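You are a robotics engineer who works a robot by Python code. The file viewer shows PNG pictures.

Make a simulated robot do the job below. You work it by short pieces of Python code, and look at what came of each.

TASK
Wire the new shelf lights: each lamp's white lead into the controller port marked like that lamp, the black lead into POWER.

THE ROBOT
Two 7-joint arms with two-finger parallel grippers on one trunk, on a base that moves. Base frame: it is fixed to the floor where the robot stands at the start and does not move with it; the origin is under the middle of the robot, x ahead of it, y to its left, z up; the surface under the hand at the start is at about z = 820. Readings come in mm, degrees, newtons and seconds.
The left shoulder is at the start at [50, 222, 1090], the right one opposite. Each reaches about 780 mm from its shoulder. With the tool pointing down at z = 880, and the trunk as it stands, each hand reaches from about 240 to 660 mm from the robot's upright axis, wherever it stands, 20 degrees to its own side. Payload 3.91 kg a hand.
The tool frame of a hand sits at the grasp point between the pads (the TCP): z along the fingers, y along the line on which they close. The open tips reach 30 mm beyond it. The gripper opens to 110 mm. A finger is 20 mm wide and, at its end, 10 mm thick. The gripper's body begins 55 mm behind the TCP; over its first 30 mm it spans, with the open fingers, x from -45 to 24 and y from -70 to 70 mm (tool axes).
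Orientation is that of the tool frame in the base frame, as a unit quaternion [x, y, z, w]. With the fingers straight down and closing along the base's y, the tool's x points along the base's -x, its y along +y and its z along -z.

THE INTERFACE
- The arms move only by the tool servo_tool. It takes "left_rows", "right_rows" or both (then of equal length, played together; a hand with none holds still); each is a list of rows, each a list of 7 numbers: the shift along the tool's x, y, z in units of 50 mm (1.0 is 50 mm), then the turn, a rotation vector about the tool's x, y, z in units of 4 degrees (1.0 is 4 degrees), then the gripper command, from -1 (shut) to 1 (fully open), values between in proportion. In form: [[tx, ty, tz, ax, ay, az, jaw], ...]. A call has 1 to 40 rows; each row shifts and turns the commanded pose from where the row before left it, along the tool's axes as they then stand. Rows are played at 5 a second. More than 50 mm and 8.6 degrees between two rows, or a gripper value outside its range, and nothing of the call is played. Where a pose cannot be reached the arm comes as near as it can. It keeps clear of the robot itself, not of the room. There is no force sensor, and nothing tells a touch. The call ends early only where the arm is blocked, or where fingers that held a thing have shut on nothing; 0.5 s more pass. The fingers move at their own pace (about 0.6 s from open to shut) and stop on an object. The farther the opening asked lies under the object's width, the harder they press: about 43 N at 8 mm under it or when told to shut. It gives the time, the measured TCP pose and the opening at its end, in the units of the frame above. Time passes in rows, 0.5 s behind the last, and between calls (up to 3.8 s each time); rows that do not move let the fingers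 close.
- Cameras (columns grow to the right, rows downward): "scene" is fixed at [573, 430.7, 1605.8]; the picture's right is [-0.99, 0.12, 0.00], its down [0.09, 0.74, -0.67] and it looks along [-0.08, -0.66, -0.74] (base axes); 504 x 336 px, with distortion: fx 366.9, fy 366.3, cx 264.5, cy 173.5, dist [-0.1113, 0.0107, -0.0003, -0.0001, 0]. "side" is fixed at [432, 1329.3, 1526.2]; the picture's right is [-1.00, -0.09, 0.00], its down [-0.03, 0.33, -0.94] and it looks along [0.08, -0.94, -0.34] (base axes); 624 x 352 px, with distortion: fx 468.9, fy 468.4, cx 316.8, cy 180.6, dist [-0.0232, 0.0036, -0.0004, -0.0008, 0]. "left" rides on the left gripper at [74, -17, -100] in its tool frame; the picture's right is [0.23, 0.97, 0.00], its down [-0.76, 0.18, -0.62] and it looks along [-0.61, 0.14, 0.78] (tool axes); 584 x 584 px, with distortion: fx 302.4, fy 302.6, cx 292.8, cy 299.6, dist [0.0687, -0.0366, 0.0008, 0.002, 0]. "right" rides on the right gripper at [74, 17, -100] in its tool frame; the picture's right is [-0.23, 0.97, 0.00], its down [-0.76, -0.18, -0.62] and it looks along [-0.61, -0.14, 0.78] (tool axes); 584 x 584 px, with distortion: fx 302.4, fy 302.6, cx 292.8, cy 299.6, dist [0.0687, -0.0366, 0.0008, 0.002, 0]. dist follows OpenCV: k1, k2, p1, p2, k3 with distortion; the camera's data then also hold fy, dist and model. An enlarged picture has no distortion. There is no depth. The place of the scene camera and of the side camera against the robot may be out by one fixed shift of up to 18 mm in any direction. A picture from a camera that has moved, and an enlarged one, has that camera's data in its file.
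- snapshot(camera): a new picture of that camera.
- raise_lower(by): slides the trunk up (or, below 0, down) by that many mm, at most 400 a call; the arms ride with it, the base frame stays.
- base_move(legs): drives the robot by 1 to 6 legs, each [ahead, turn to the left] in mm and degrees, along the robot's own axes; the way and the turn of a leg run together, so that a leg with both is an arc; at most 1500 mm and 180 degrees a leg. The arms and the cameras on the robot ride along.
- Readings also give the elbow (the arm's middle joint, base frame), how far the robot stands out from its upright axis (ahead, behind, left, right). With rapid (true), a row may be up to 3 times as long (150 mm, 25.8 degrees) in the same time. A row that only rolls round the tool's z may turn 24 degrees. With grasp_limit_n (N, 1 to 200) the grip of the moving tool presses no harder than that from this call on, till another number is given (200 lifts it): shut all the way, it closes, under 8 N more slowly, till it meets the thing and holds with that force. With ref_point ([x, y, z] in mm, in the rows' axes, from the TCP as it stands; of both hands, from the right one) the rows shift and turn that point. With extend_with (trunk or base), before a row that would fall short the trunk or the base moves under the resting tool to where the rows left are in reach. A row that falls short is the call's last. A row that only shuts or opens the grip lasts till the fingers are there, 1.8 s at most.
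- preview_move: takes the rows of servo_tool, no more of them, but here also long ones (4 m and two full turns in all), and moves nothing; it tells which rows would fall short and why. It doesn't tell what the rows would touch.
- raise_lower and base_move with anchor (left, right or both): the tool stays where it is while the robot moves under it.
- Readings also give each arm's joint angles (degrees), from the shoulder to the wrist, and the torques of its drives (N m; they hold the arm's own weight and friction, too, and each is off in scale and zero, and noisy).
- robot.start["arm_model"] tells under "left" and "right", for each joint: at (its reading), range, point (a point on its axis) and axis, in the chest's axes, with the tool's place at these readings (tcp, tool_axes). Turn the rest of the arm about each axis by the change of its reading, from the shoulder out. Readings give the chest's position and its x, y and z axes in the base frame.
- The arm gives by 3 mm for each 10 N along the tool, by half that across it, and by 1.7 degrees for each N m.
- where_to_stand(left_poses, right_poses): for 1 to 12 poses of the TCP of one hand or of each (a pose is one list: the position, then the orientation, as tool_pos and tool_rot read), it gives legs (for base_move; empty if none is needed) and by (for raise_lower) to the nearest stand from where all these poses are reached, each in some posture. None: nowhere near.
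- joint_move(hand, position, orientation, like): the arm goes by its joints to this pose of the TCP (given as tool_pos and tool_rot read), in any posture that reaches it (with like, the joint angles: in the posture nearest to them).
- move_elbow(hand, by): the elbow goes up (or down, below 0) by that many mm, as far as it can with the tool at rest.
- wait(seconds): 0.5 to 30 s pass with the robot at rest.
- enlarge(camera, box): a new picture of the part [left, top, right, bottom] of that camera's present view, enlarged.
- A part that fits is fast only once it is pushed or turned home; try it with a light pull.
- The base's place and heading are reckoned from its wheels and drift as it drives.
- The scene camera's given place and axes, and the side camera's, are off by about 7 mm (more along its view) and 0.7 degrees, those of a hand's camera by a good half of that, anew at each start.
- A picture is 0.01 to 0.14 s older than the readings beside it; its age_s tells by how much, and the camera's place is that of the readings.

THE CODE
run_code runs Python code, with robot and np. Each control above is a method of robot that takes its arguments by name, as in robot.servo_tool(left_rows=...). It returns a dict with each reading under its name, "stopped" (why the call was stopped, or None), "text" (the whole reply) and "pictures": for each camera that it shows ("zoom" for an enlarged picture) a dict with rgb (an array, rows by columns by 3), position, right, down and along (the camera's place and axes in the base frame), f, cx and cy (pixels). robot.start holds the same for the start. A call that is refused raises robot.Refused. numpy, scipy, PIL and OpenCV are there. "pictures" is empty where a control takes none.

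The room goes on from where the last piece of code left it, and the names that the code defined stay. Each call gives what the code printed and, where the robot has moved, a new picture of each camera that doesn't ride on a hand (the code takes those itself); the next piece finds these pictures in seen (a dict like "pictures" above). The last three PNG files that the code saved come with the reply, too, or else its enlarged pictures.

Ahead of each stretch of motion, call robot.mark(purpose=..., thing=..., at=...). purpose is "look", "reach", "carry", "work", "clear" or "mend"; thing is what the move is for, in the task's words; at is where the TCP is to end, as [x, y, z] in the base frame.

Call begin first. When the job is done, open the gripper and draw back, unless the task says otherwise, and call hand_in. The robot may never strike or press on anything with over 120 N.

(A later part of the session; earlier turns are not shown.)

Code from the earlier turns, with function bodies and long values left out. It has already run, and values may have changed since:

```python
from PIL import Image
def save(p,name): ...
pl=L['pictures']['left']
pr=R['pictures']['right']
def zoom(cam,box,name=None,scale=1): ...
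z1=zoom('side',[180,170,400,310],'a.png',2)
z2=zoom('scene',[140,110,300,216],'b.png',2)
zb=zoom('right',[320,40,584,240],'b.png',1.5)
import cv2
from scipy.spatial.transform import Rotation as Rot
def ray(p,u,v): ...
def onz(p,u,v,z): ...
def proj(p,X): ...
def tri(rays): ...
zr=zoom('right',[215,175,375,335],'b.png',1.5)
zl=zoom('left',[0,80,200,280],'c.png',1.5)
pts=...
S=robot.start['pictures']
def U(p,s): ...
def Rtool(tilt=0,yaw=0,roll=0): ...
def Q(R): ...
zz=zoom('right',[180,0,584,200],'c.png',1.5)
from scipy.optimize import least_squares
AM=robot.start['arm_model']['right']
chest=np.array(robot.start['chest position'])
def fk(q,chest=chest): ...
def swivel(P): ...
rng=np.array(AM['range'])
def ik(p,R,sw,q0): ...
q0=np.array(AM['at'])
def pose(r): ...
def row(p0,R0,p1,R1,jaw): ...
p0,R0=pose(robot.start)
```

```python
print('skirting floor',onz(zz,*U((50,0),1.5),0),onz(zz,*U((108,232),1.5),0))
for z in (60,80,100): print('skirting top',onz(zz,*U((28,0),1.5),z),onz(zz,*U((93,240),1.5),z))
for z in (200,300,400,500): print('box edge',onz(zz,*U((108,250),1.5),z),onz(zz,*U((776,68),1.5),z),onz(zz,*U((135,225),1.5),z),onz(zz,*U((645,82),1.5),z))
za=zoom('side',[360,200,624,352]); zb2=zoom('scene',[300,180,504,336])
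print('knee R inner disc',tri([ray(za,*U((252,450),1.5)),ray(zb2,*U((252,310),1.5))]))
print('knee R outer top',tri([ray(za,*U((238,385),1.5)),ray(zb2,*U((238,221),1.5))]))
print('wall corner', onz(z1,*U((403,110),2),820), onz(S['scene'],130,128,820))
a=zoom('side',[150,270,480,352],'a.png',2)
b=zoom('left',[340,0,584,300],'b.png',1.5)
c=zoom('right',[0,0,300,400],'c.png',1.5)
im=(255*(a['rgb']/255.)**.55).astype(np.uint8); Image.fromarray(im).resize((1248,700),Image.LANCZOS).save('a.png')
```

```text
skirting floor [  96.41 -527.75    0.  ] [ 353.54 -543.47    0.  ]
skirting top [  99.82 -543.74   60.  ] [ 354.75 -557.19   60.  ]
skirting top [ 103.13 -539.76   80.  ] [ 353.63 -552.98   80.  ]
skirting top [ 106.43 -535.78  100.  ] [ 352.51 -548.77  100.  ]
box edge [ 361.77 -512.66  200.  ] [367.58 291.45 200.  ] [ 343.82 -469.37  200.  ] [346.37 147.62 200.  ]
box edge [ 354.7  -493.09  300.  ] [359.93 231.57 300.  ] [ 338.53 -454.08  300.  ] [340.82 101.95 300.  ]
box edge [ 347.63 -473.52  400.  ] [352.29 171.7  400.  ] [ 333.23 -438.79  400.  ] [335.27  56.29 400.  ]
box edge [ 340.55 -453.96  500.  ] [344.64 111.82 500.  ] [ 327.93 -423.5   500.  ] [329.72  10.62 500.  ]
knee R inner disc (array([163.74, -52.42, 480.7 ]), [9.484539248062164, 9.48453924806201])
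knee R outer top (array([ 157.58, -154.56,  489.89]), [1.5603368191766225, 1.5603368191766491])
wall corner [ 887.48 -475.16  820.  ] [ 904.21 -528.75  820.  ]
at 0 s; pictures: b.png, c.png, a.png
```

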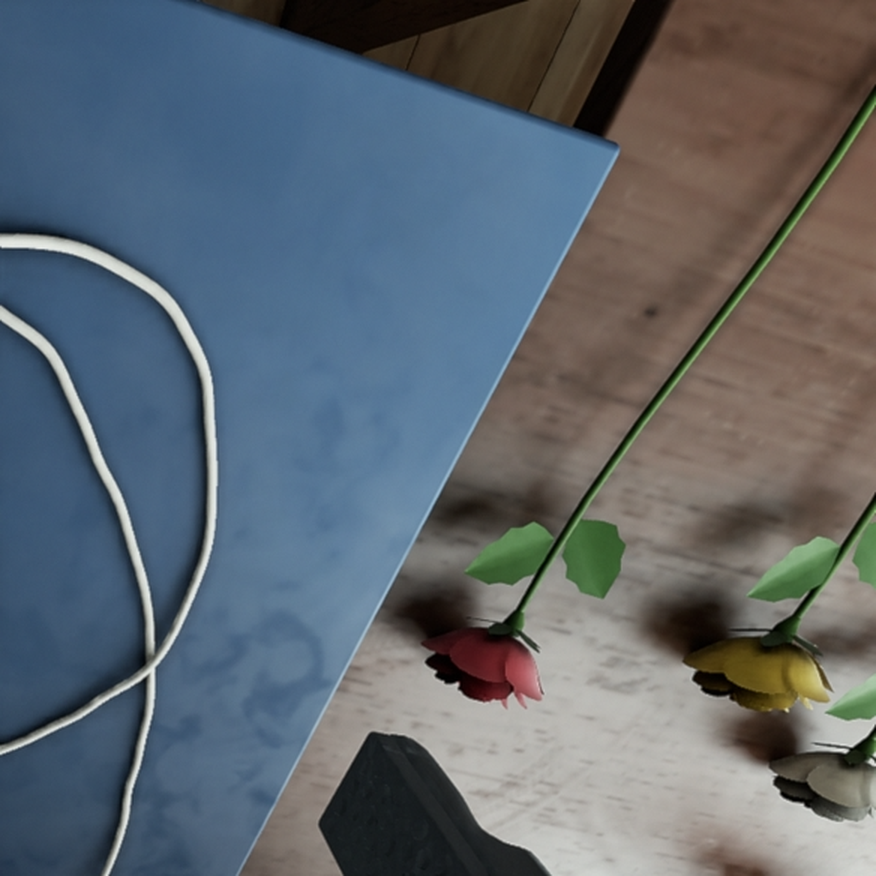

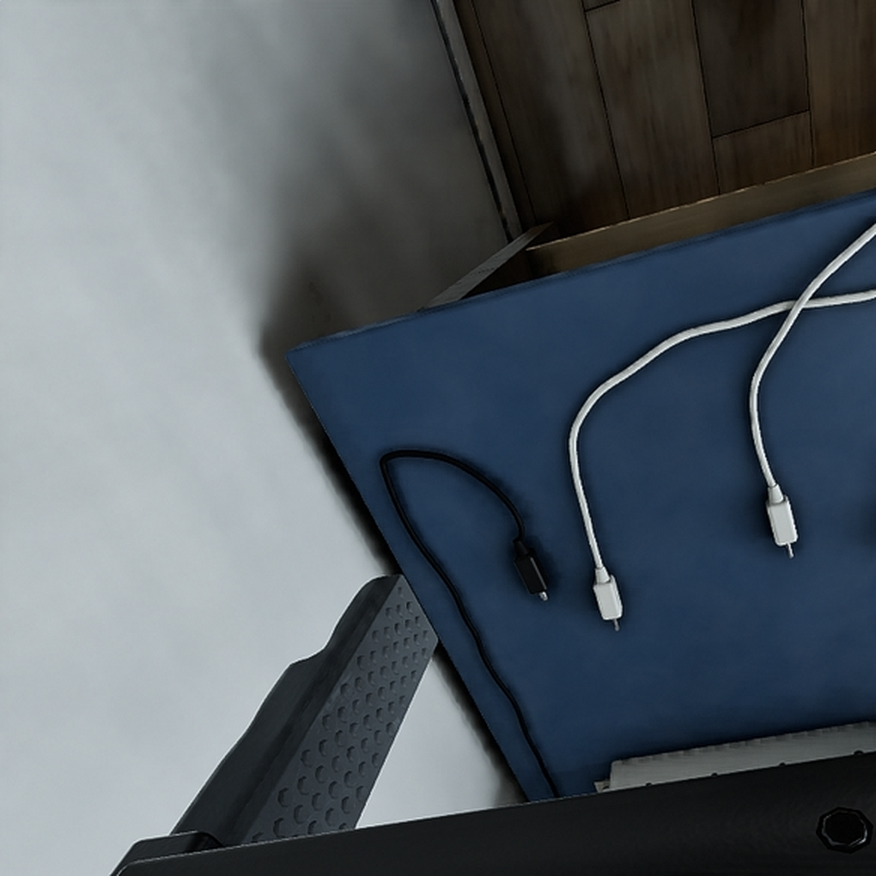

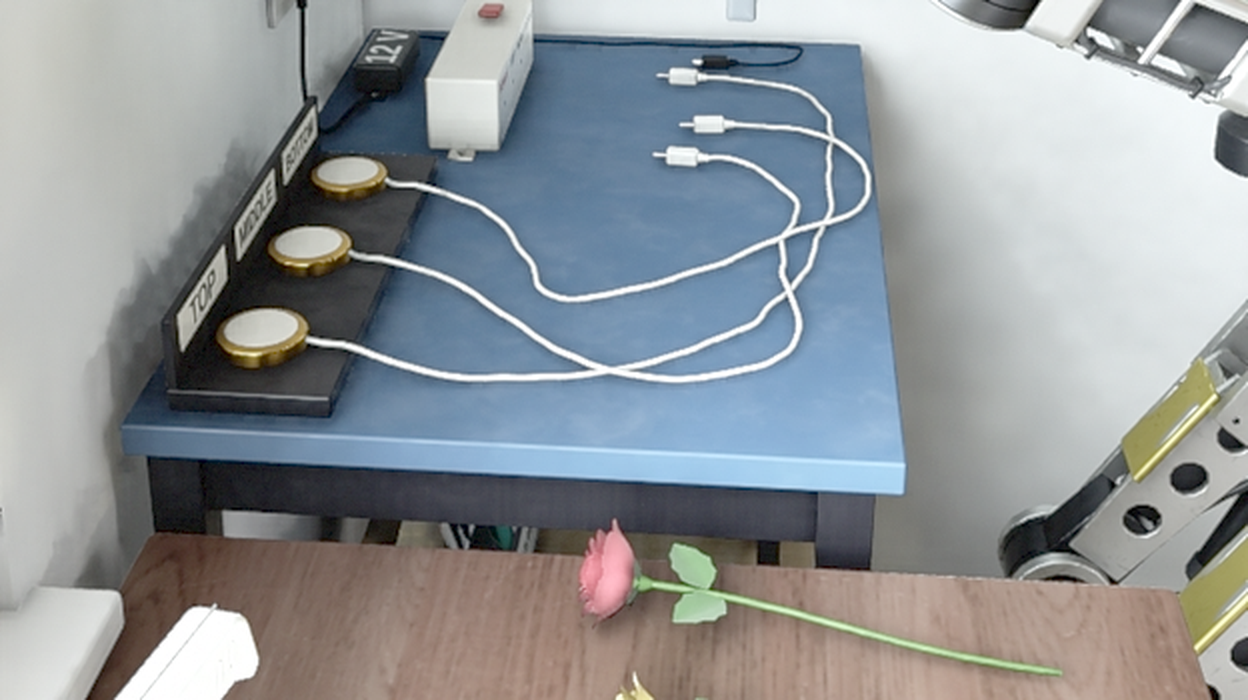

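```python
print('rose',tri([ray(a,*U((645,584),2)),ray(b,*U((513,622),1.5))]))
zt=735
print('brown table',onz(a,*U((1176,590),2),zt),onz(a,*U((157,534),2),zt),onz(b,*U((672,0),1.5),zt))
AX=[np.array(x)/np.linalg.norm(x) for x in AM['axis']]; PT=[np.array(x) for x in AM['point']]
def rod(a,t):
    K=np.array([[0,-a[2],a[1]],[a[2],0,-a[0]],[-a[1],a[0],0]]); return np.eye(3)+np.sin(t)*K+(1-np.cos(t))*K@K
def Rz(d): return rod([0,0,1],np.radians(d))
def fk2(q,C,c):
    R=C.copy(); t=c.copy(); P=[]; A=[]
    for i in range(7):
        P.append(R@PT[i]+t); A.append(R@AX[i])
        Ri=rod(AX[i],np.radians(q[i]-AM['at'][i])); t=t+R@(PT[i]-Ri@PT[i]); R=R@Ri
    return R@np.array(AM['tcp'])+t,R@np.array(AM['tool_axes']).T,P,A
def rv(R): return cv2.Rodrigues(R)[0].ravel()
def ik2(p,R,sw,q0,C,c):
    def f(q):
        pp,RR,P,_=fk2(q,C,c)
        return np.r_[pp-p,200*rv(R.T@RR),(swivel(P)-sw)*.5]
    r=least_squares(f,q0,method='lm'); return r.x,np.linalg.norm(r.fun)
keys=(('K',[495,-454,828],10),('T',[527,-412,828],7),('B',[497,-287,828],15),('M',[515,-207,828],7),('p1',[676,-241,855],0),('p4',[676,-400,855],0))
for head in (30,):
  C=Rz(head)
  for name,g,yaw in keys:
    R=Rtool(15,yaw); p=np.array(g)-R[:,2]*24
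    for qi in ([0,120,20,90,130,-60,10],[70,50,-30,80,60,-80,10]):
      for sw in ((30,50,70,90) if qi[1]>90 else (70,90,110,130,150)):
        q,e=ik2(p,R,sw,np.array(qi,float),C,chest); P=fk2(q,C,chest)[2]
        print(head,name,sw,np.round(q),round(e,1),'margin',round(min((q-rng[:,0]).min(),(rng[:,1]-q).min())),np.round(P[3]))
```

```text
rose (array([504.61, 373.95, 784.65]), [0.037808191405912434, 0.03780819140573283])
brown table [142.02 284.85 735.  ] [867.54 284.09 735.  ] [275.17 318.32 735.  ]
30 K 30 [ 18. 125. -75.  98. 144. -29. -31.] 0.0 margin 20 [ 244. -409. 1239.]
30 K 50 [ 44. 122. -84.  98. 116. -40. -13.] 0.0 margin 25 [ 200. -443. 1193.]
30 K 70 [ 72. 122. -94.  98.  99. -55.  -7.] 0.0 margin 25 [ 169. -462. 1131.]
30 K 90 [  99.  124. -103.   98.   86.  -70.   -6.] 0.0 margin 23 [ 153. -464. 1061.]
30 K 70 [ 72. 122. -94.  98.  99. -55.  -7.] 0.0 margin 25 [ 169. -462. 1131.]
30 K 90 [  99.  124. -103.   98.   86.  -70.   -6.] 0.0 margin 23 [ 153. -464. 1061.]
30 K 110 [ 123.  129. -109.   98.   73.  -85.   -9.] 0.0 margin 18 [ 156. -449.  991.]
30 K 130 [-36.  46.  68.  98.  60. -99. -15.] 0.0 margin 16 [ 176. -418.  929.]
30 K 150 [ -17.   41.   69.   98.   45. -111.  -25.] 0.0 margin 4 [ 211. -375.  883.]
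30 T 30 [  8. 124. -63. 100. 137. -27. -14.] 0.0 margin 23 [ 272. -395. 1242.]
30 T 50 [ 35. 118. -73. 100. 111. -40.   2.] 0.0 margin 29 [ 233. -435. 1195.]
30 T 70 [ 68. 116. -89. 100.  95. -55.   6.] 0.0 margin 31 [ 203. -458. 1133.]
30 T 90 [ 101.  118. -106.  100.   82.  -70.    6.] 0.0 margin 29 [ 188. -462. 1061.]
30 T 70 [ 68. 116. -89. 100.  95. -55.   6.] 0.0 margin 31 [ 203. -458. 1133.]
30 T 90 [ 101.  118. -106.  100.   82.  -70.    6.] 0.0 margin 29 [ 188. -462. 1061.]
30 T 110 [ 129.  123. -116.  100.   71.  -85.    2.] 0.0 margin 24 [ 188. -447.  990.]
30 T 130 [-29.  49.  59. 100.  58. -99.  -4.] 0.0 margin 16 [ 204. -413.  927.]
30 T 150 [ -11.   42.   59.  100.   42. -111.  -15.] 0.0 margin 4 [ 234. -365.  880.]
30 B 30 [ -1. 130. -48. 121. 107. -19.  22.] 0.0 margin 17 [ 288. -364. 1270.]
30 B 50 [ 23. 120. -58. 121.  92. -37.  28.] 0.0 margin 23 [ 252. -419. 1216.]
30 B 70 [ 59. 113. -80. 121.  83. -54.  27.] 0.0 margin 23 [ 223. -453. 1143.]
30 B 90 [ 102.  115. -109.  121.   75.  -72.   24.] 0.0 margin 23 [ 204. -460. 1061.]
30 B 70 [ 59. 113. -80. 121.  83. -54.  27.] 0.0 margin 23 [ 223. -453. 1143.]
30 B 90 [ 102.  115. -109.  121.   75.  -72.   24.] 0.0 margin 23 [ 204. -460. 1061.]
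30 B 110 [ 134.  123. -127.  121.   67.  -88.   18.] 0.0 margin 20 [ 197. -441.  978.]
30 B 130 [ -25.   46.   47.  121.   57. -104.   10.] 0.0 margin 11 [ 204. -397.  906.]
30 B 150 [  -9.   34.   47.  121.   43. -117.   -3.] 0.0 margin -2 [ 223. -334.  852.]
30 M 30 [-18. 133. -25. 123.  90. -23.  62.] 0.0 margin 14 [ 334. -320. 1272.]
30 M 50 [ -6. 118. -25. 123.  83. -41.  60.] 0.0 margin 21 [ 315. -384. 1217.]
30 M 70 [ 22. 103. -42. 123.  76. -59.  55.] 0.0 margin 21 [ 296. -424. 1144.]
30 M 90 [ 119.  100. -128.  123.   70.  -76.   50.] 0.0 margin 19 [ 279. -437. 1061.]
30 M 70 [ 22. 103. -42. 123.  76. -59.  55.] 0.0 margin 21 [ 296. -424. 1144.]
30 M 90 [ 119.  100. -128.  123.   70.  -76.   50.] 0.0 margin 19 [ 279. -437. 1061.]
30 M 110 [ 157.  114. -154.  123.   61.  -92.   42.] 0.0 margin -7 [ 266. -420.  977.]
30 M 130 [  -9.   50.   25.  123.   51. -107.   32.] 0.0 margin 8 [ 260. -375.  904.]
30 M 150 [   1.   34.   28.  123.   36. -119.   18.] 0.0 margin -4 [ 260. -309.  849.]
30 p1 30 [-40. 131.  -6.  80. 134. -38.  20.] 0.0 margin 16 [ 389. -292. 1225.]
30 p1 50 [-41. 119.  10.  80. 112. -49.  30.] 0.0 margin 25 [ 379. -338. 1187.]
30 p1 70 [-54. 107.  37.  80.  95. -62.  34.] 0.0 margin 12 [ 371. -367. 1135.]
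30 p1 90 [-103.  102.  100.   80.   80.  -75.   33.] 0.0 margin -37 [ 366. -377. 1075.]
30 p1 70 [ 126.   73. -143.   80.   94.  -62.   34.] 0.0 margin 4 [ 371. -367. 1135.]
30 p1 90 [ 77.  78. -80.  80.  80. -75.  33.] 0.0 margin 40 [ 366. -377. 1075.]
30 p1 110 [ 39.  70. -27.  80.  65. -87.  29.] 0.0 margin 28 [ 364. -366. 1016.]
30 p1 130 [ 31.  58.  -5.  80.  50. -98.  22.] 0.0 margin 17 [ 366. -336.  964.]
30 p1 150 [  32.   45.   10.   80.   32. -107.   12.] 0.0 margin 8 [ 371. -290.  925.]
30 p4 30 [-35. 119. -19.  62. 148. -45. -11.] 0.0 margin 16 [ 368. -349. 1191.]
30 p4 50 [-29. 109.  -6.  62. 124. -53.  -1.] 0.0 margin 37 [ 350. -380. 1162.]
30 p4 70 [-32.  99.  14.  62. 105. -62.   4.] 0.0 margin 34 [ 338. -400. 1121.]
30 p4 90 [ 228.   94. -229.   62.   87.  -72.    5.] 0.0 margin -82 [ 332. -406. 1075.]
30 p4 70 [-32.  99.  14.  62. 105. -62.   4.] 0.0 margin 34 [ 338. -400. 1121.]
30 p4 90 [ 47.  86. -49.  62.  87. -72.   5.] 0.0 margin 43 [ 332. -406. 1075.]
30 p4 110 [ 18.  77.  -2.  62.  70. -83.   3.] 0.0 margin 32 [ 334. -398. 1029.]
30 p4 130 [ 21.  67.  12.  62.  54. -92.  -2.] 0.0 margin 23 [ 342. -376.  989.]
30 p4 150 [ 27.  57.  24.  62.  36. -99.  -9.] 0.0 margin 16 [ 357. -343.  959.]
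at 0 s; pictures: none, as the robot has not moved
```

```python
robot.mark(purpose='reach',thing="the BOTTOM lamp's white lead",at=[491,-289,851])
r=robot.base_move(legs=[[0,30]]); print(r['text'])
def chestof(r): return np.array(r['chest axes']).T,np.array(r['chest position'])
C,c=chestof(r); qa=np.array(r['right_joint angles']); print(C, fk2(qa,C,c)[0])
Rg=Rtool(15,12); pg=np.array([478,-292,985.])
qb,e=ik2(pg,Rg,48,np.array([20,120,-50,110,100,-50,20.]),C,c); print(qb,e)
for s in np.linspace(0,1,9):
    p,R,P,_=fk2(qa+(qb-qa)*s,C,c); print(np.round(p),np.round(P[3]),np.round(P[5]))
```

```text
t: 2.1
left_tool_pos: [358.7, 302.8, 1124.3]
left_tool_rot: [-0.259, 0.966, -0.001, 0.001]
left_width: 110.1
left_joint angles: [113.6, 20.1, -81.8, 75.0, -71.7, 110.7, -120.1]
left_joint torques: [12.09, -0.07, 5.03, -1.31, -0.03, -0.05, 0.04]
left_elbow: [115.7, 419.8, 1207.9]
right_tool_pos: [481.7, -105.6, 1111.6]
right_tool_rot: [-0.258, 0.966, 0.001, 0.001]
right_width: 109.7
right_joint angles: [-10.4, 128.5, 27.3, 103.2, -50.1, 92.7, -152.8]
right_joint torques: [6.96, 6.89, 4.54, -2.43, 0.06, 0.08, 0.02]
right_elbow: [313.4, -336.8, 1274.2]
trunk travel left (down, up): [-332.0, 151.0]
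robot x, y, heading: [0.4, -1.6, 30.1]
stands out: [508.0, 293.0, 373.0, 523.0]
chest position: [-0.2, 0.1, 1089.5]
chest axes: [[0.8674, 0.4977, 0.0], [-0.4977, 0.8674, -0.0001], [0.0, 0.0001, 1.0]]
[[ 0.87 -0.5   0.  ]
 [ 0.5   0.87  0.  ]
 [ 0.   -0.    1.  ]] [ 481.11 -106.16 1112.18]
[ 26.17 139.78 -46.12 122.45 122.22 -47.76  12.25] 4.583000645652646e-13
[ 481. -106. 1112.] [ 312. -339. 1276.] [ 481. -106. 1302.]
[ 457.  -48. 1112.] [ 299. -343. 1282.] [ 483. -121. 1285.]
[ 461.   -4. 1137.] [ 285. -348. 1288.] [ 484. -140. 1268.]
[ 500.    8. 1170.] [ 270. -353. 1292.] [ 483. -163. 1252.]
[ 561.  -25. 1185.] [ 254. -359. 1295.] [ 479. -189. 1236.]
[ 611.  -99. 1166.] [ 237. -366. 1297.] [ 472. -217. 1220.]
[ 618. -190. 1112.] [ 219. -372. 1297.] [ 462. -246. 1204.]
[ 570. -264. 1042.] [ 201. -379. 1295.] [ 448. -275. 1187.]
[ 478. -292.  985.] [ 182. -386. 1291.] [ 430. -302. 1169.]
at 2 s; pictures: scene, side
```

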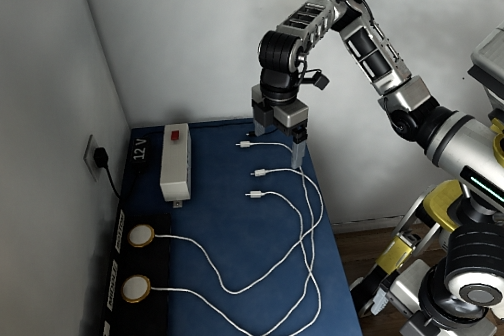

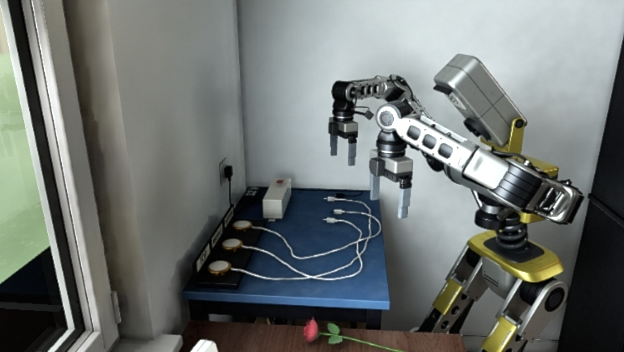

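```python
cur=r
views=[]
def grab(name=None,scale=1):
    s=robot.snapshot(camera='right'); p=s['pictures']['right']
    if name:
        im=Image.fromarray(p['rgb']); im.resize((int(584*scale),int(584*scale)),Image.LANCZOS).save(name)
    return p
p1=grab('a.png',1.5); print({k:v for k,v in p1.items() if k!='rgb'})
def zoomat(cam,base,X,half,name=None,scale=1):
    u,v=proj(base,X); H,W=base['rgb'].shape[:2]
    hw=half; hh=half*H/W
    u=np.clip(u,hw,W-hw); v=np.clip(v,hh,H-hh)
    return zoom(cam,[float(u-hw),float(v-hh),float(u+hw),float(v+hh)],name,scale)
v1M=zoomat('right',p1,[520,-207,828],49,'b.png',1.5); pose1=pose(cur)
for sw in (50,58,65):
    qb,e=ik2(np.array([484,-291,965.]),Rg,sw,np.array([20,120,-50,110,100,-50,20.]),C,c); print(sw,qb,e,fk2(qb,C,c)[2][3])
```

```text
{'position': array([ 408.3, -128.9, 1212.3]), 'right': array([-0.29,  0.96,  0.  ]), 'down': array([0.75, 0.23, 0.62]), 'along': array([ 0.6 ,  0.18, -0.78]), 'f': 302.4, 'cx': 292.8, 'cy': 299.6, 'fy': 302.6, 'dist': array([ 0.07, -0.04,  0.  ,  0.  ,  0.  ]), 'model': 'radial', 'age_s': 0.038}
50 [ 26.42 135.52 -47.27 122.33 116.46 -47.06  16.17] 4.988116281663339e-13 [ 195.35 -396.45 1276.51]
58 [ 33.92 130.89 -48.69 122.33 110.43 -53.58  19.84] 1.6175579898220192e-13 [ 191.38 -416.95 1249.15]
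65 [ 41.26 126.99 -50.87 122.33 105.93 -59.49  22.17] 4.2537719614005497e-13 [ 189.68 -432.05 1223.14]
at 2 s; pictures: a.png, b.png
```

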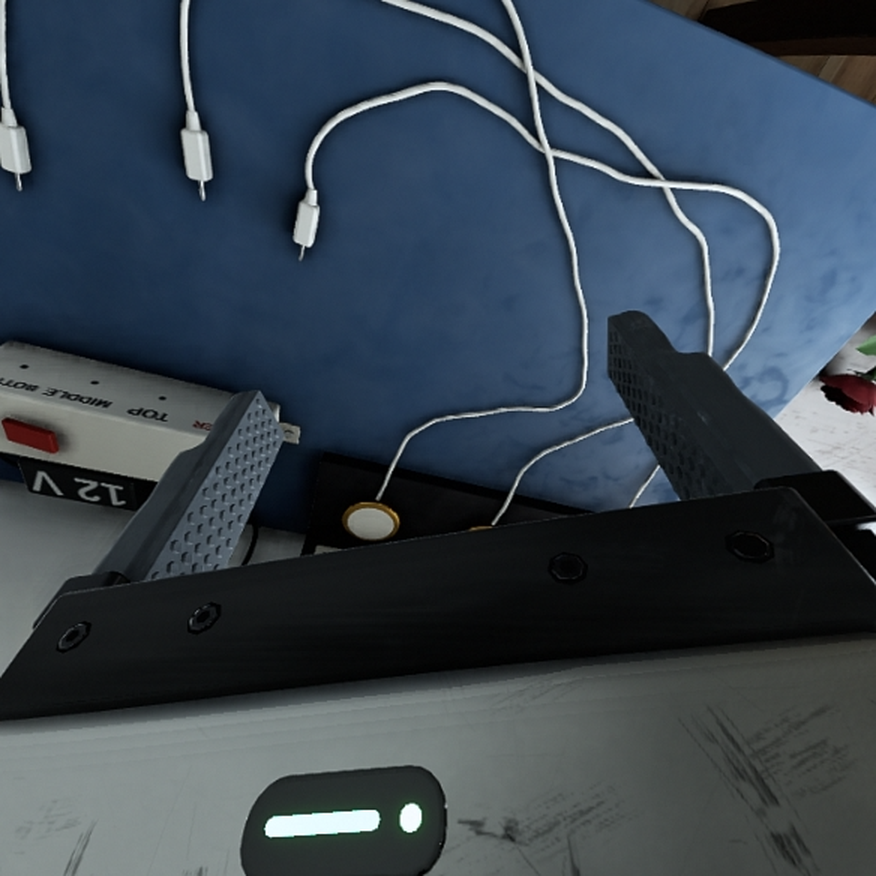

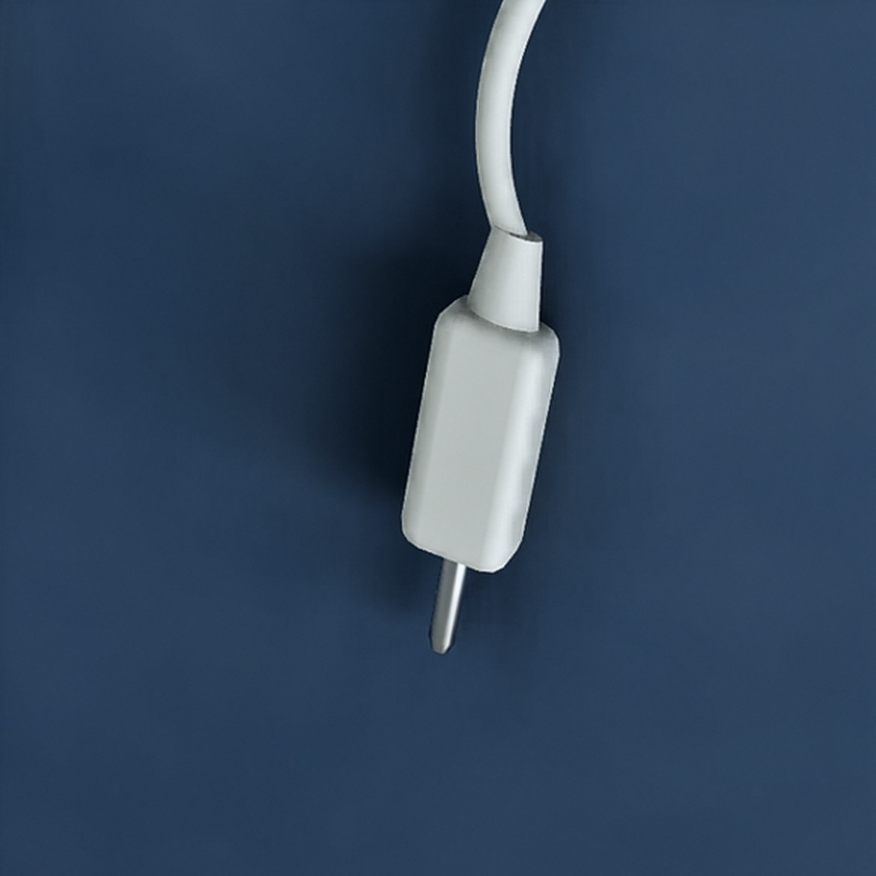

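```python
V={}
V[1]=dict(pose=pose1,full=p1,M=v1M,B=zoomat('right',p1,[502,-285,828],49),T=zoomat('right',p1,[532,-411,828],49),P=zoomat('right',p1,[690,-347,855],65))
pg=np.array([484,-291,965.])
cur=robot.joint_move(hand='right',position=pg.tolist(),orientation=Q(Rg),like=[33.9,130.9,-48.7,122.3,110.4,-53.6,19.8]); print(cur['text'])
p2=grab('a.png',1.5)
V[2]=dict(pose=pose(cur),full=p2,B=zoomat('right',p2,[502,-285,828],55,'b.png',1.5),P=zoomat('right',p2,[690,-320,855],110,'c.png',1.5))
```

```text
t: 6.4
left_tool_pos: [358.6, 302.7, 1124.5]
left_tool_rot: [-0.259, 0.966, -0.001, 0.001]
left_width: 110.1
left_joint angles: [113.6, 20.1, -81.8, 75.0, -71.7, 110.7, -120.1]
left_joint torques: [11.93, 0.54, 4.83, -1.58, 0.01, -0.06, -0.01]
left_elbow: [115.7, 419.8, 1207.9]
right_tool_pos: [484.3, -290.0, 965.0]
right_tool_rot: [-0.105, 0.986, 0.015, 0.13]
right_width: 109.7
right_joint angles: [34.1, 130.9, -48.8, 122.5, 110.3, -53.7, 19.9]
right_joint torques: [0.61, 8.17, 4.63, -1.73, -0.13, 0.26, -0.04]
right_elbow: [193.0, -417.5, 1250.0]
trunk travel left (down, up): [-332.0, 151.0]
robot x, y, heading: [0.4, -1.6, 30.2]
stands out: [508.0, 293.0, 373.0, 563.0]
chest position: [-0.2, 0.1, 1089.5]
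chest axes: [[0.8672, 0.498, 0.0], [-0.498, 0.8672, -0.0001], [-0.0001, 0.0, 1.0]]
at 6 s; pictures: scene, side, a.png, b.png, c.png
```

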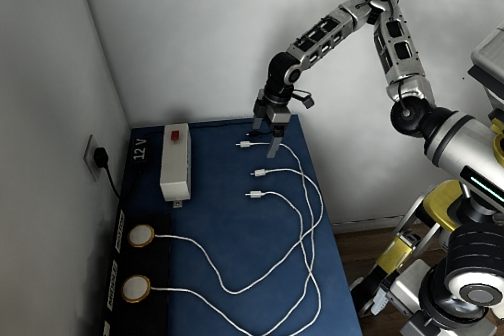

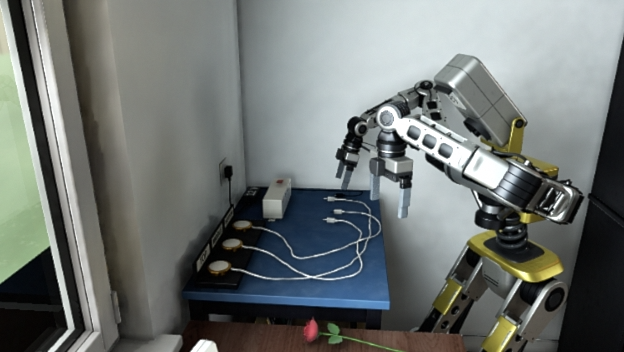

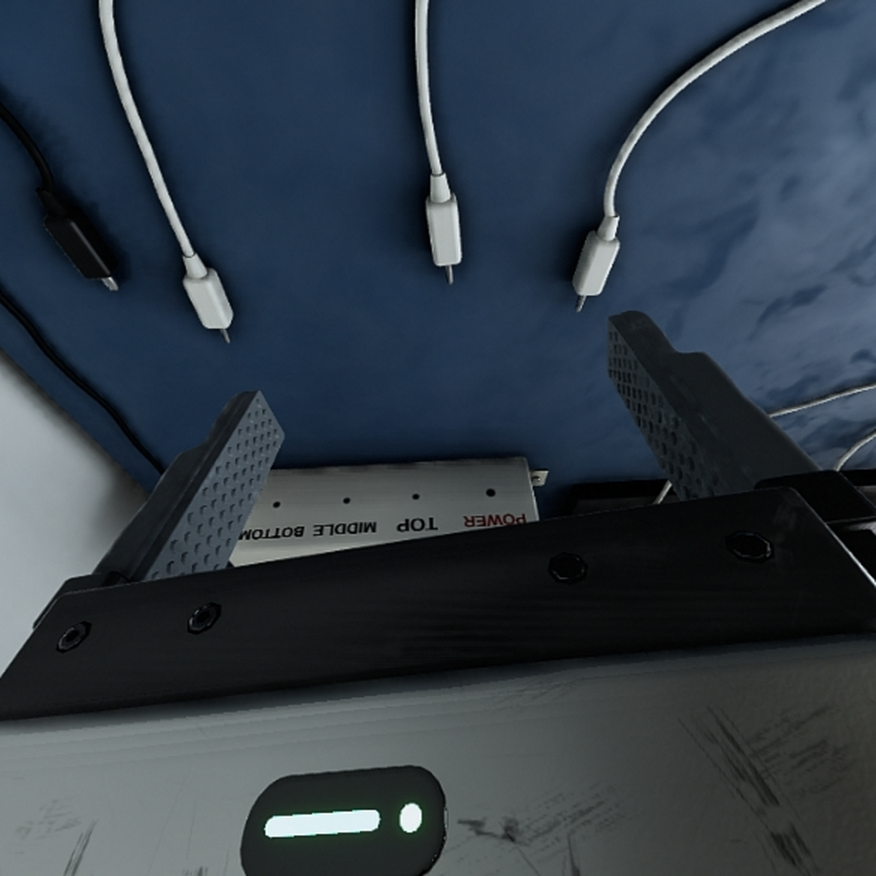

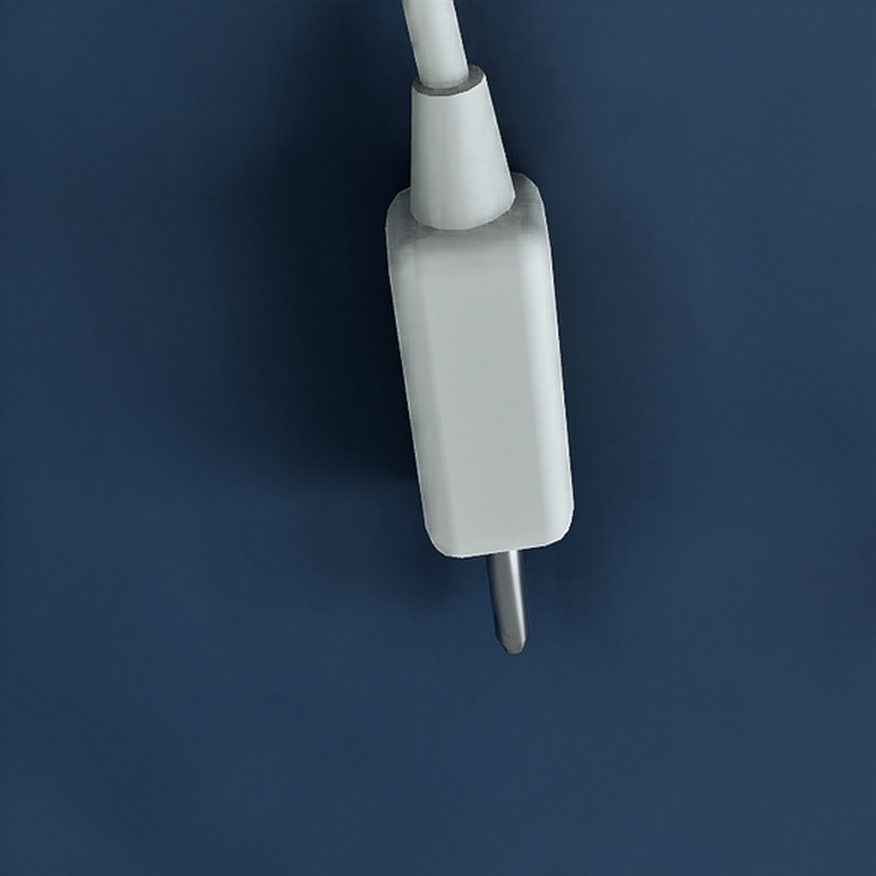

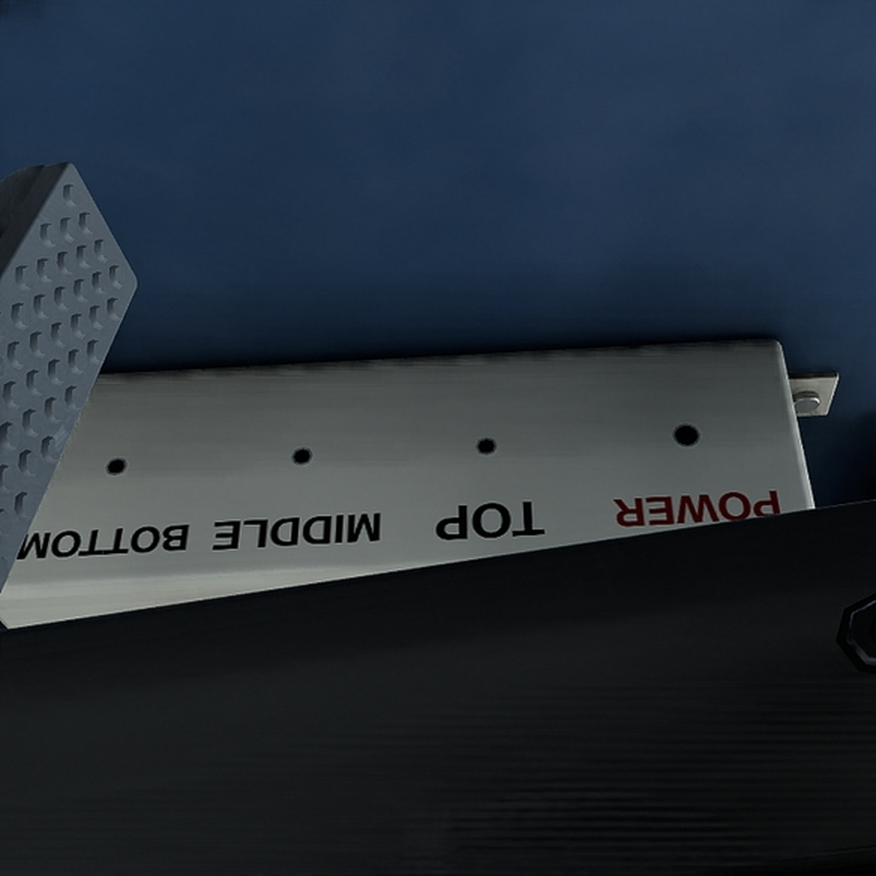

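```python
from PIL import ImageDraw
pt,Rt=pose(cur)
V[2].update(M=zoomat('right',p2,[520,-207,828],55),T=zoomat('right',p2,[532,-411,828],55),K=zoomat('right',p2,[497,-454,828],55))
for i,y in enumerate((-241,-296,-348,-400)): V[2]['P%d'%(i+1)]=zoomat('right',p2,[690,y,855],49)
fa=zoomat('right',p2,pt+Rt@[0,-55,25],49); fb=zoomat('right',p2,pt+Rt@[0,55,25],49)
def mosaic(ps,name,cols=2,gamma=1):
    ims=[p['rgb'] if isinstance(p,dict) else p for p in ps]
    h=max(i.shape[0] for i in ims); w=max(i.shape[1] for i in ims); rows=-(-len(ims)//cols)
    M=np.zeros((rows*h,cols*w,3),np.uint8)
    for k,i in enumerate(ims): M[k//cols*h:k//cols*h+i.shape[0],k%cols*w:k%cols*w+i.shape[1]]=i
    Image.fromarray((255*(M/255.)**gamma).astype(np.uint8)).save(name)
mosaic([fa,fb],'a.png',gamma=.8)
mosaic([V[1]['B'],V[1]['T'],V[1]['P'],V[2]['P4']],'b.png')
mosaic([V[2]['M'],V[2]['T'],V[2]['K'],V[2]['P1']],'c.png',gamma=.8)
for k in ('B','M','P1'): print({a:b for a,b in V[2][k].items() if a!='rgb'})
```

```text
{'position': array([ 384. , -294.5, 1042.1]), 'right': array([0.01, 1.  , 0.06]), 'down': array([ 0.6 , -0.05,  0.8 ]), 'along': array([ 0.8 ,  0.03, -0.6 ]), 'f': 1616.3, 'cx': 304.7, 'cy': 1018.7, 'age_s': 0.044}
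{'position': array([ 384. , -294.5, 1042.1]), 'right': array([0.01, 1.  , 0.06]), 'down': array([ 0.6 , -0.05,  0.8 ]), 'along': array([ 0.8 ,  0.03, -0.6 ]), 'f': 1633.8, 'cx': -226.8, 'cy': 931.5, 'age_s': 0.044}
{'position': array([ 384. , -294.5, 1042.1]), 'right': array([0.01, 1.  , 0.06]), 'down': array([ 0.6 , -0.05,  0.8 ]), 'along': array([ 0.8 ,  0.03, -0.6 ]), 'f': 1810.2, 'cx': 62.2, 'cy': 134.5, 'age_s': 0.044}
at 6 s; pictures: a.png, b.png, c.png
```

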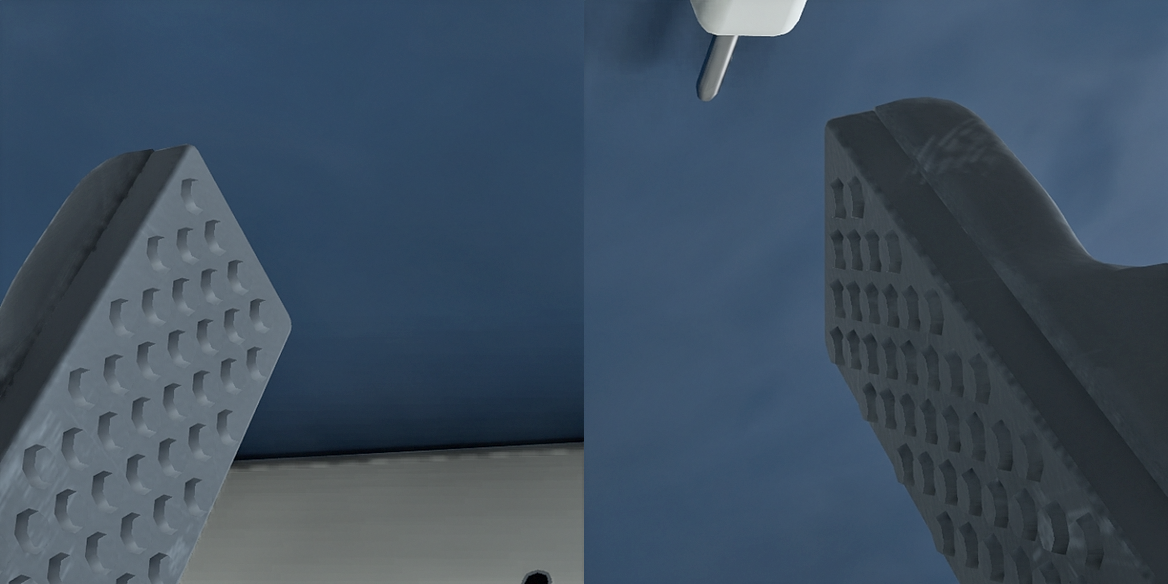

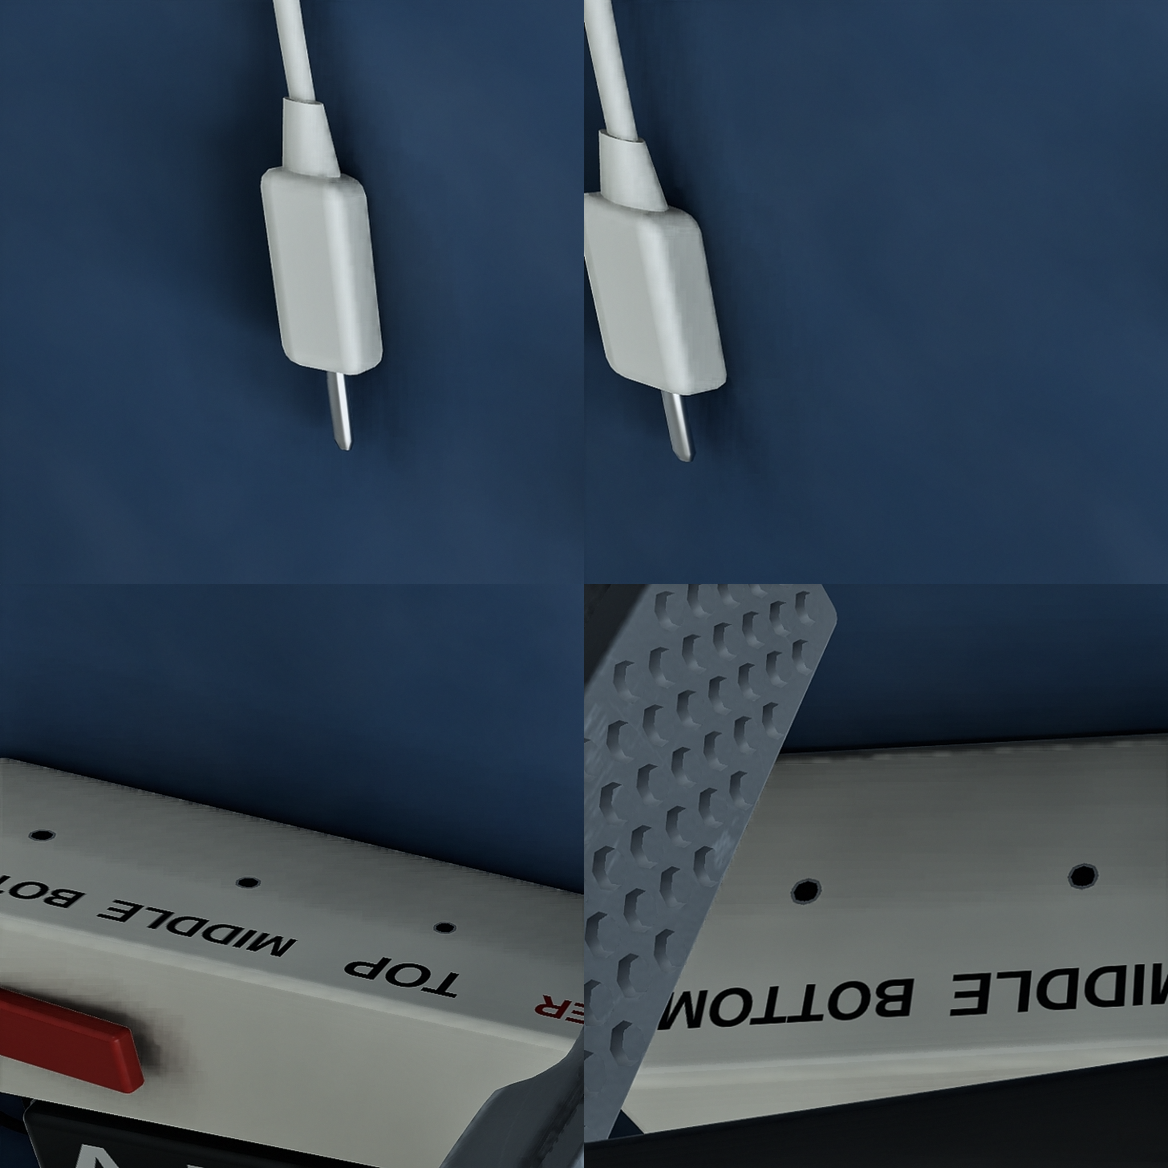

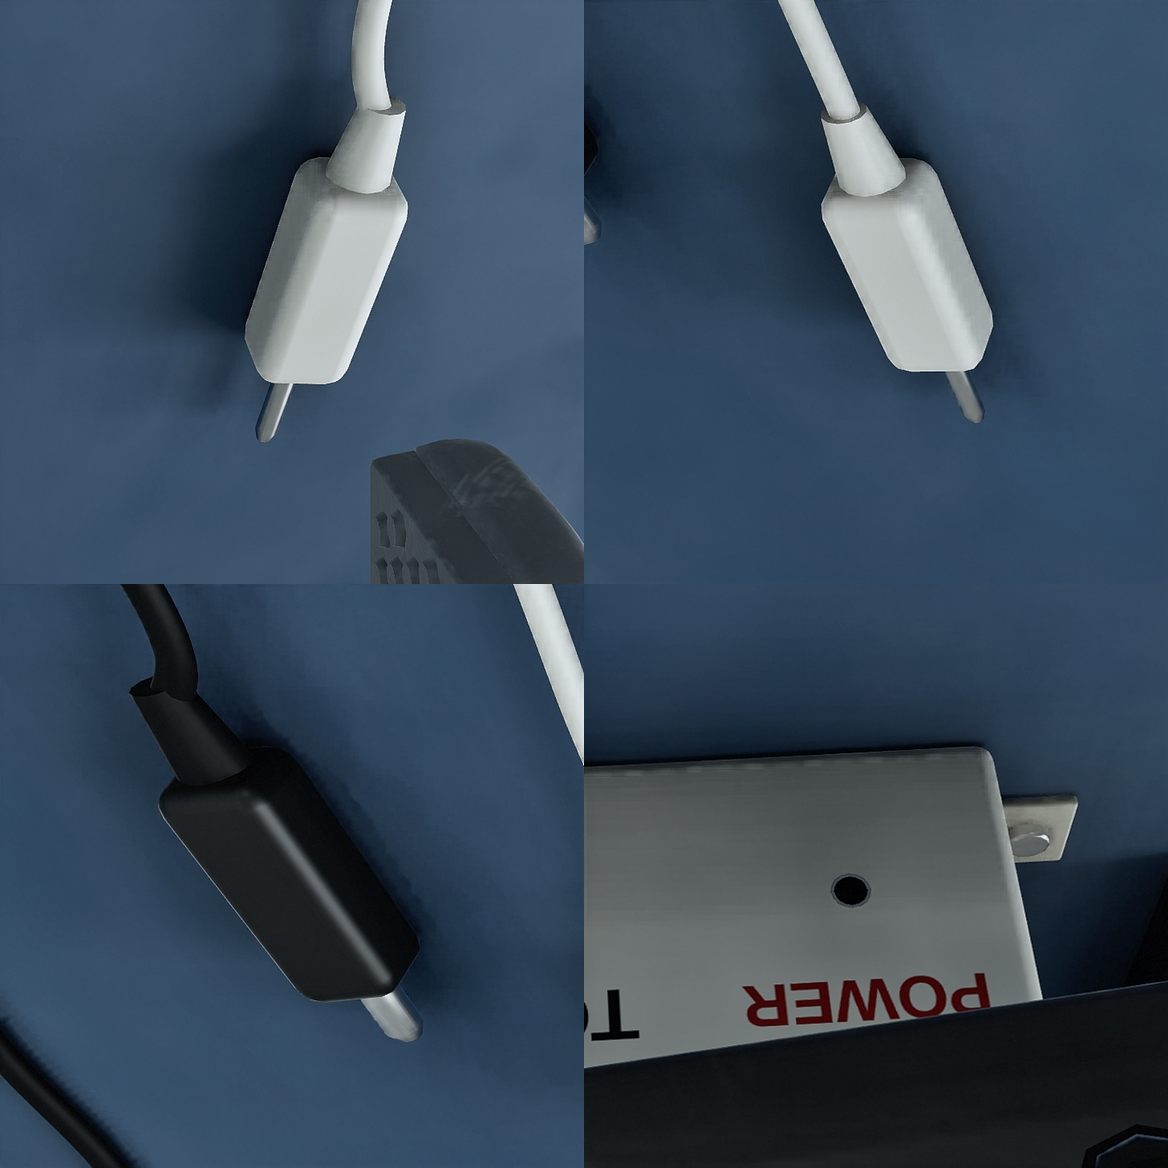

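```python
def blob(p,u,v,rad=28):
    g=p['rgb'].astype(float).mean(2); u0,v0=int(u),int(v)
    x0,y0=max(u0-rad,0),max(v0-rad,0)
    s=g[y0:v0+rad,x0:u0+rad]; bg=np.percentile(s,70); lo=np.percentile(s,1)
    m=(s<lo+.3*(bg-lo)).astype(np.uint8)
    n,lab,st,ce=cv2.connectedComponentsWithStats(m); k=1+np.argmax(st[1:,4])
    return ce[k]+[x0,y0],st[k]
# nominal mount
def mount(v):
    p=v['full']; pt,Rt=v['pose']
    return Rt.T@(p['position']-pt),Rt.T@np.c_[p['right'],p['down'],p['along']]
np.set_printoptions(precision=3,suppress=True)
print(mount(V[1]),mount(V[2]),cur['right_tool_rot'],cur['right_tool_pos'])
tm0=(mount(V[1])[0]+mount(V[2])[0])/2; Rm0=Rot.from_matrix([mount(V[1])[1],mount(V[2])[1]]).mean().as_matrix()
def nrm(p,u,v): return np.array([(u-p['cx'])/p['f'],(v-p['cy'])/p['f']])
obs=[] # view,name,xy
for n,(u,v) in (('P4',(42,251)),('P3',(247,298)),('P2',(445,344))):
    c_,st=blob(V[1]['P'],u,v,20); obs.append((1,n,nrm(V[1]['P'],*c_))); print(n,c_,st)
for i,y in enumerate((-241,-296,-348,-400)):
    n='P%d'%(i+1); p=V[2][n]; c_,st=blob(p,*proj(p,[690,y-4-3*i,853]),45); obs.append((2,n,nrm(p,*c_))); print(n,c_,st)
for vi,n,uv in ((1,'B',(345,447)),(1,'T',(103,458)),(1,'M',U((441,650),1.5)),(2,'B',U((514,647),1.5)),(2,'M',(264,437)),(2,'T',(393,418))):
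    obs.append((vi,n,nrm(V[vi][n],*uv)))
fobs=[([10,-55,30],nrm(fa,193,143)),([-10,-55,30],nrm(fa,293,326)),([10,55,30],nrm(fb,241,121)),([-10,55,30],nrm(fb,241,350))]
def campose(p): return np.array(p['position'],float),Rot.from_matrix(np.c_[p['right'],p['down'],p['along']]).as_matrix()
init={'P1':[690,-245,853],'P2':[690,-300,853],'P3':[690,-356,853],'P4':[690,-412,853],'B':[523,-280,828],'T':[555,-408,828],'M':[544,-207,828]}
def BA(obs,wf=1.):
    names=sorted({o[1] for o in obs if sum(q[1]==o[1] for q in obs)>1}); vs=sorted({o[0] for o in obs})
    def f(x):
        dR=Rot.from_rotvec(np.radians(x[:3])).as_matrix(); dt=x[3:6]; res=[x[:3]/.3,dt/3]
        X=x[6:6+3*len(names)].reshape(-1,3); E=x[6+3*len(names):].reshape(-1,6)
        res+=[E[:,:3].ravel()/.35,E[:,3:].ravel()/.1]
        cams={}
        for k,vi in enumerate(vs):
            o,R=campose(V[vi]['full']); cams[vi]=(o+R@dt+E[k,:3],Rot.from_rotvec(np.radians(E[k,3:])).as_matrix()@R@dR)
        for P,xy in fobs:
            Y=(Rm0@dR).T@(np.array(P)-tm0-Rm0@dt); res.append(wf*(Y[:2]/Y[2]-xy)/.002)
        for vi,n,xy in obs:
            if n in names:
                o,R=cams[vi]; Y=R.T@(X[names.index(n)]-o); res.append((Y[:2]/Y[2]-xy)/(.0005 if n[0]=='P' else .001))
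        return np.concatenate(res)
    x0=np.r_[np.zeros(6),np.ravel([init[n] for n in names]),np.zeros(6*len(vs))]
    r=least_squares(f,x0); sd=np.sqrt(np.diag(np.linalg.inv(r.jac.T@r.jac)))
    print('cost',r.cost*2,len(r.fun)-len(x0),'cal',r.x[:6],sd[:6])
    X={n:r.x[6+3*i:9+3*i] for i,n in enumerate(names)}
    for i,n in enumerate(names): print(n,X[n],sd[6+3*i:9+3*i])
    E=r.x[6+3*len(names):].reshape(-1,6); print(E)
    return r.x[:6],X,dict(zip(vs,E)),r
cal,X,E,rr=BA(obs); print(rr.fun[18:])
for P,xy in fobs:
    d=Rm0@np.r_[xy,1]; print(P,tm0+d*(30-tm0[2])/d[2])
```

```text
(array([  74.996,   16.542, -100.861]), array([[-0.227, -0.763, -0.605],
       [ 0.974, -0.178, -0.142],
       [ 0.001, -0.621,  0.784]])) (array([  75.613,   16.929, -100.104]), array([[-0.228, -0.763, -0.605],
       [ 0.974, -0.177, -0.144],
       [ 0.003, -0.622,  0.783]])) [-0.105, 0.986, 0.015, 0.13] [484.3, -290.0, 965.0]
P4 [ 41.781 250.884] [  9  16  22   9 146]
P3 [247.711 298.022] [ 11  16  20   9 135]
P2 [444.382 343.195] [ 11  15  18   9 123]
P1 [266.405 306.293] [ 24  53  34  28 719]
P2 [244.749 307.316] [ 22  57  24  20 351]
P3 [232.747 306.923] [ 26  56  24  20 363]
P4 [221.529 307.028] [ 32  55  24  20 357]
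cost 9.816269891205225 14 cal [-0.111  0.01  -0.31   3.971  0.56   3.096] [0.232 0.215 0.126 0.65  0.635 0.391]
B [ 529.391 -273.845  824.003] [1.041 0.747 1.434]
M [ 550.708 -200.494  823.915] [1.136 0.788 1.351]
P2 [ 700.548 -301.309  852.561] [1.602 1.159 1.584]
P3 [ 701.149 -356.491  852.371] [1.68  1.336 1.657]
P4 [ 701.702 -411.589  852.333] [1.811 1.602 1.768]
T [ 562.687 -402.765  823.817] [1.383 1.392 1.934]
[[ 0.066 -0.063  0.053 -0.06  -0.031  0.032]
 [-0.066  0.063 -0.053  0.032  0.017 -0.014]]
[-0.172 -0.872  0.902  0.945 -0.287 -0.861 -0.157  0.997  0.076 -0.038
  0.076 -0.044  0.004 -0.003 -0.003  0.003 -0.059  0.063 -0.063  0.062
 -0.183  0.172 -0.396  0.253  0.099 -0.099  0.09  -0.142 -0.047  0.079
  0.265 -0.301]
[10, -55, 30] [ 12.55  -59.242  30.   ]
[-10, -55, 30] [ -6.992 -59.346  30.   ]
[10, 55, 30] [11.898 52.523 30.   ]
[-10, 55, 30] [-7.824 52.401 30.   ]
at 6 s; pictures: none, as the robot has not moved
```

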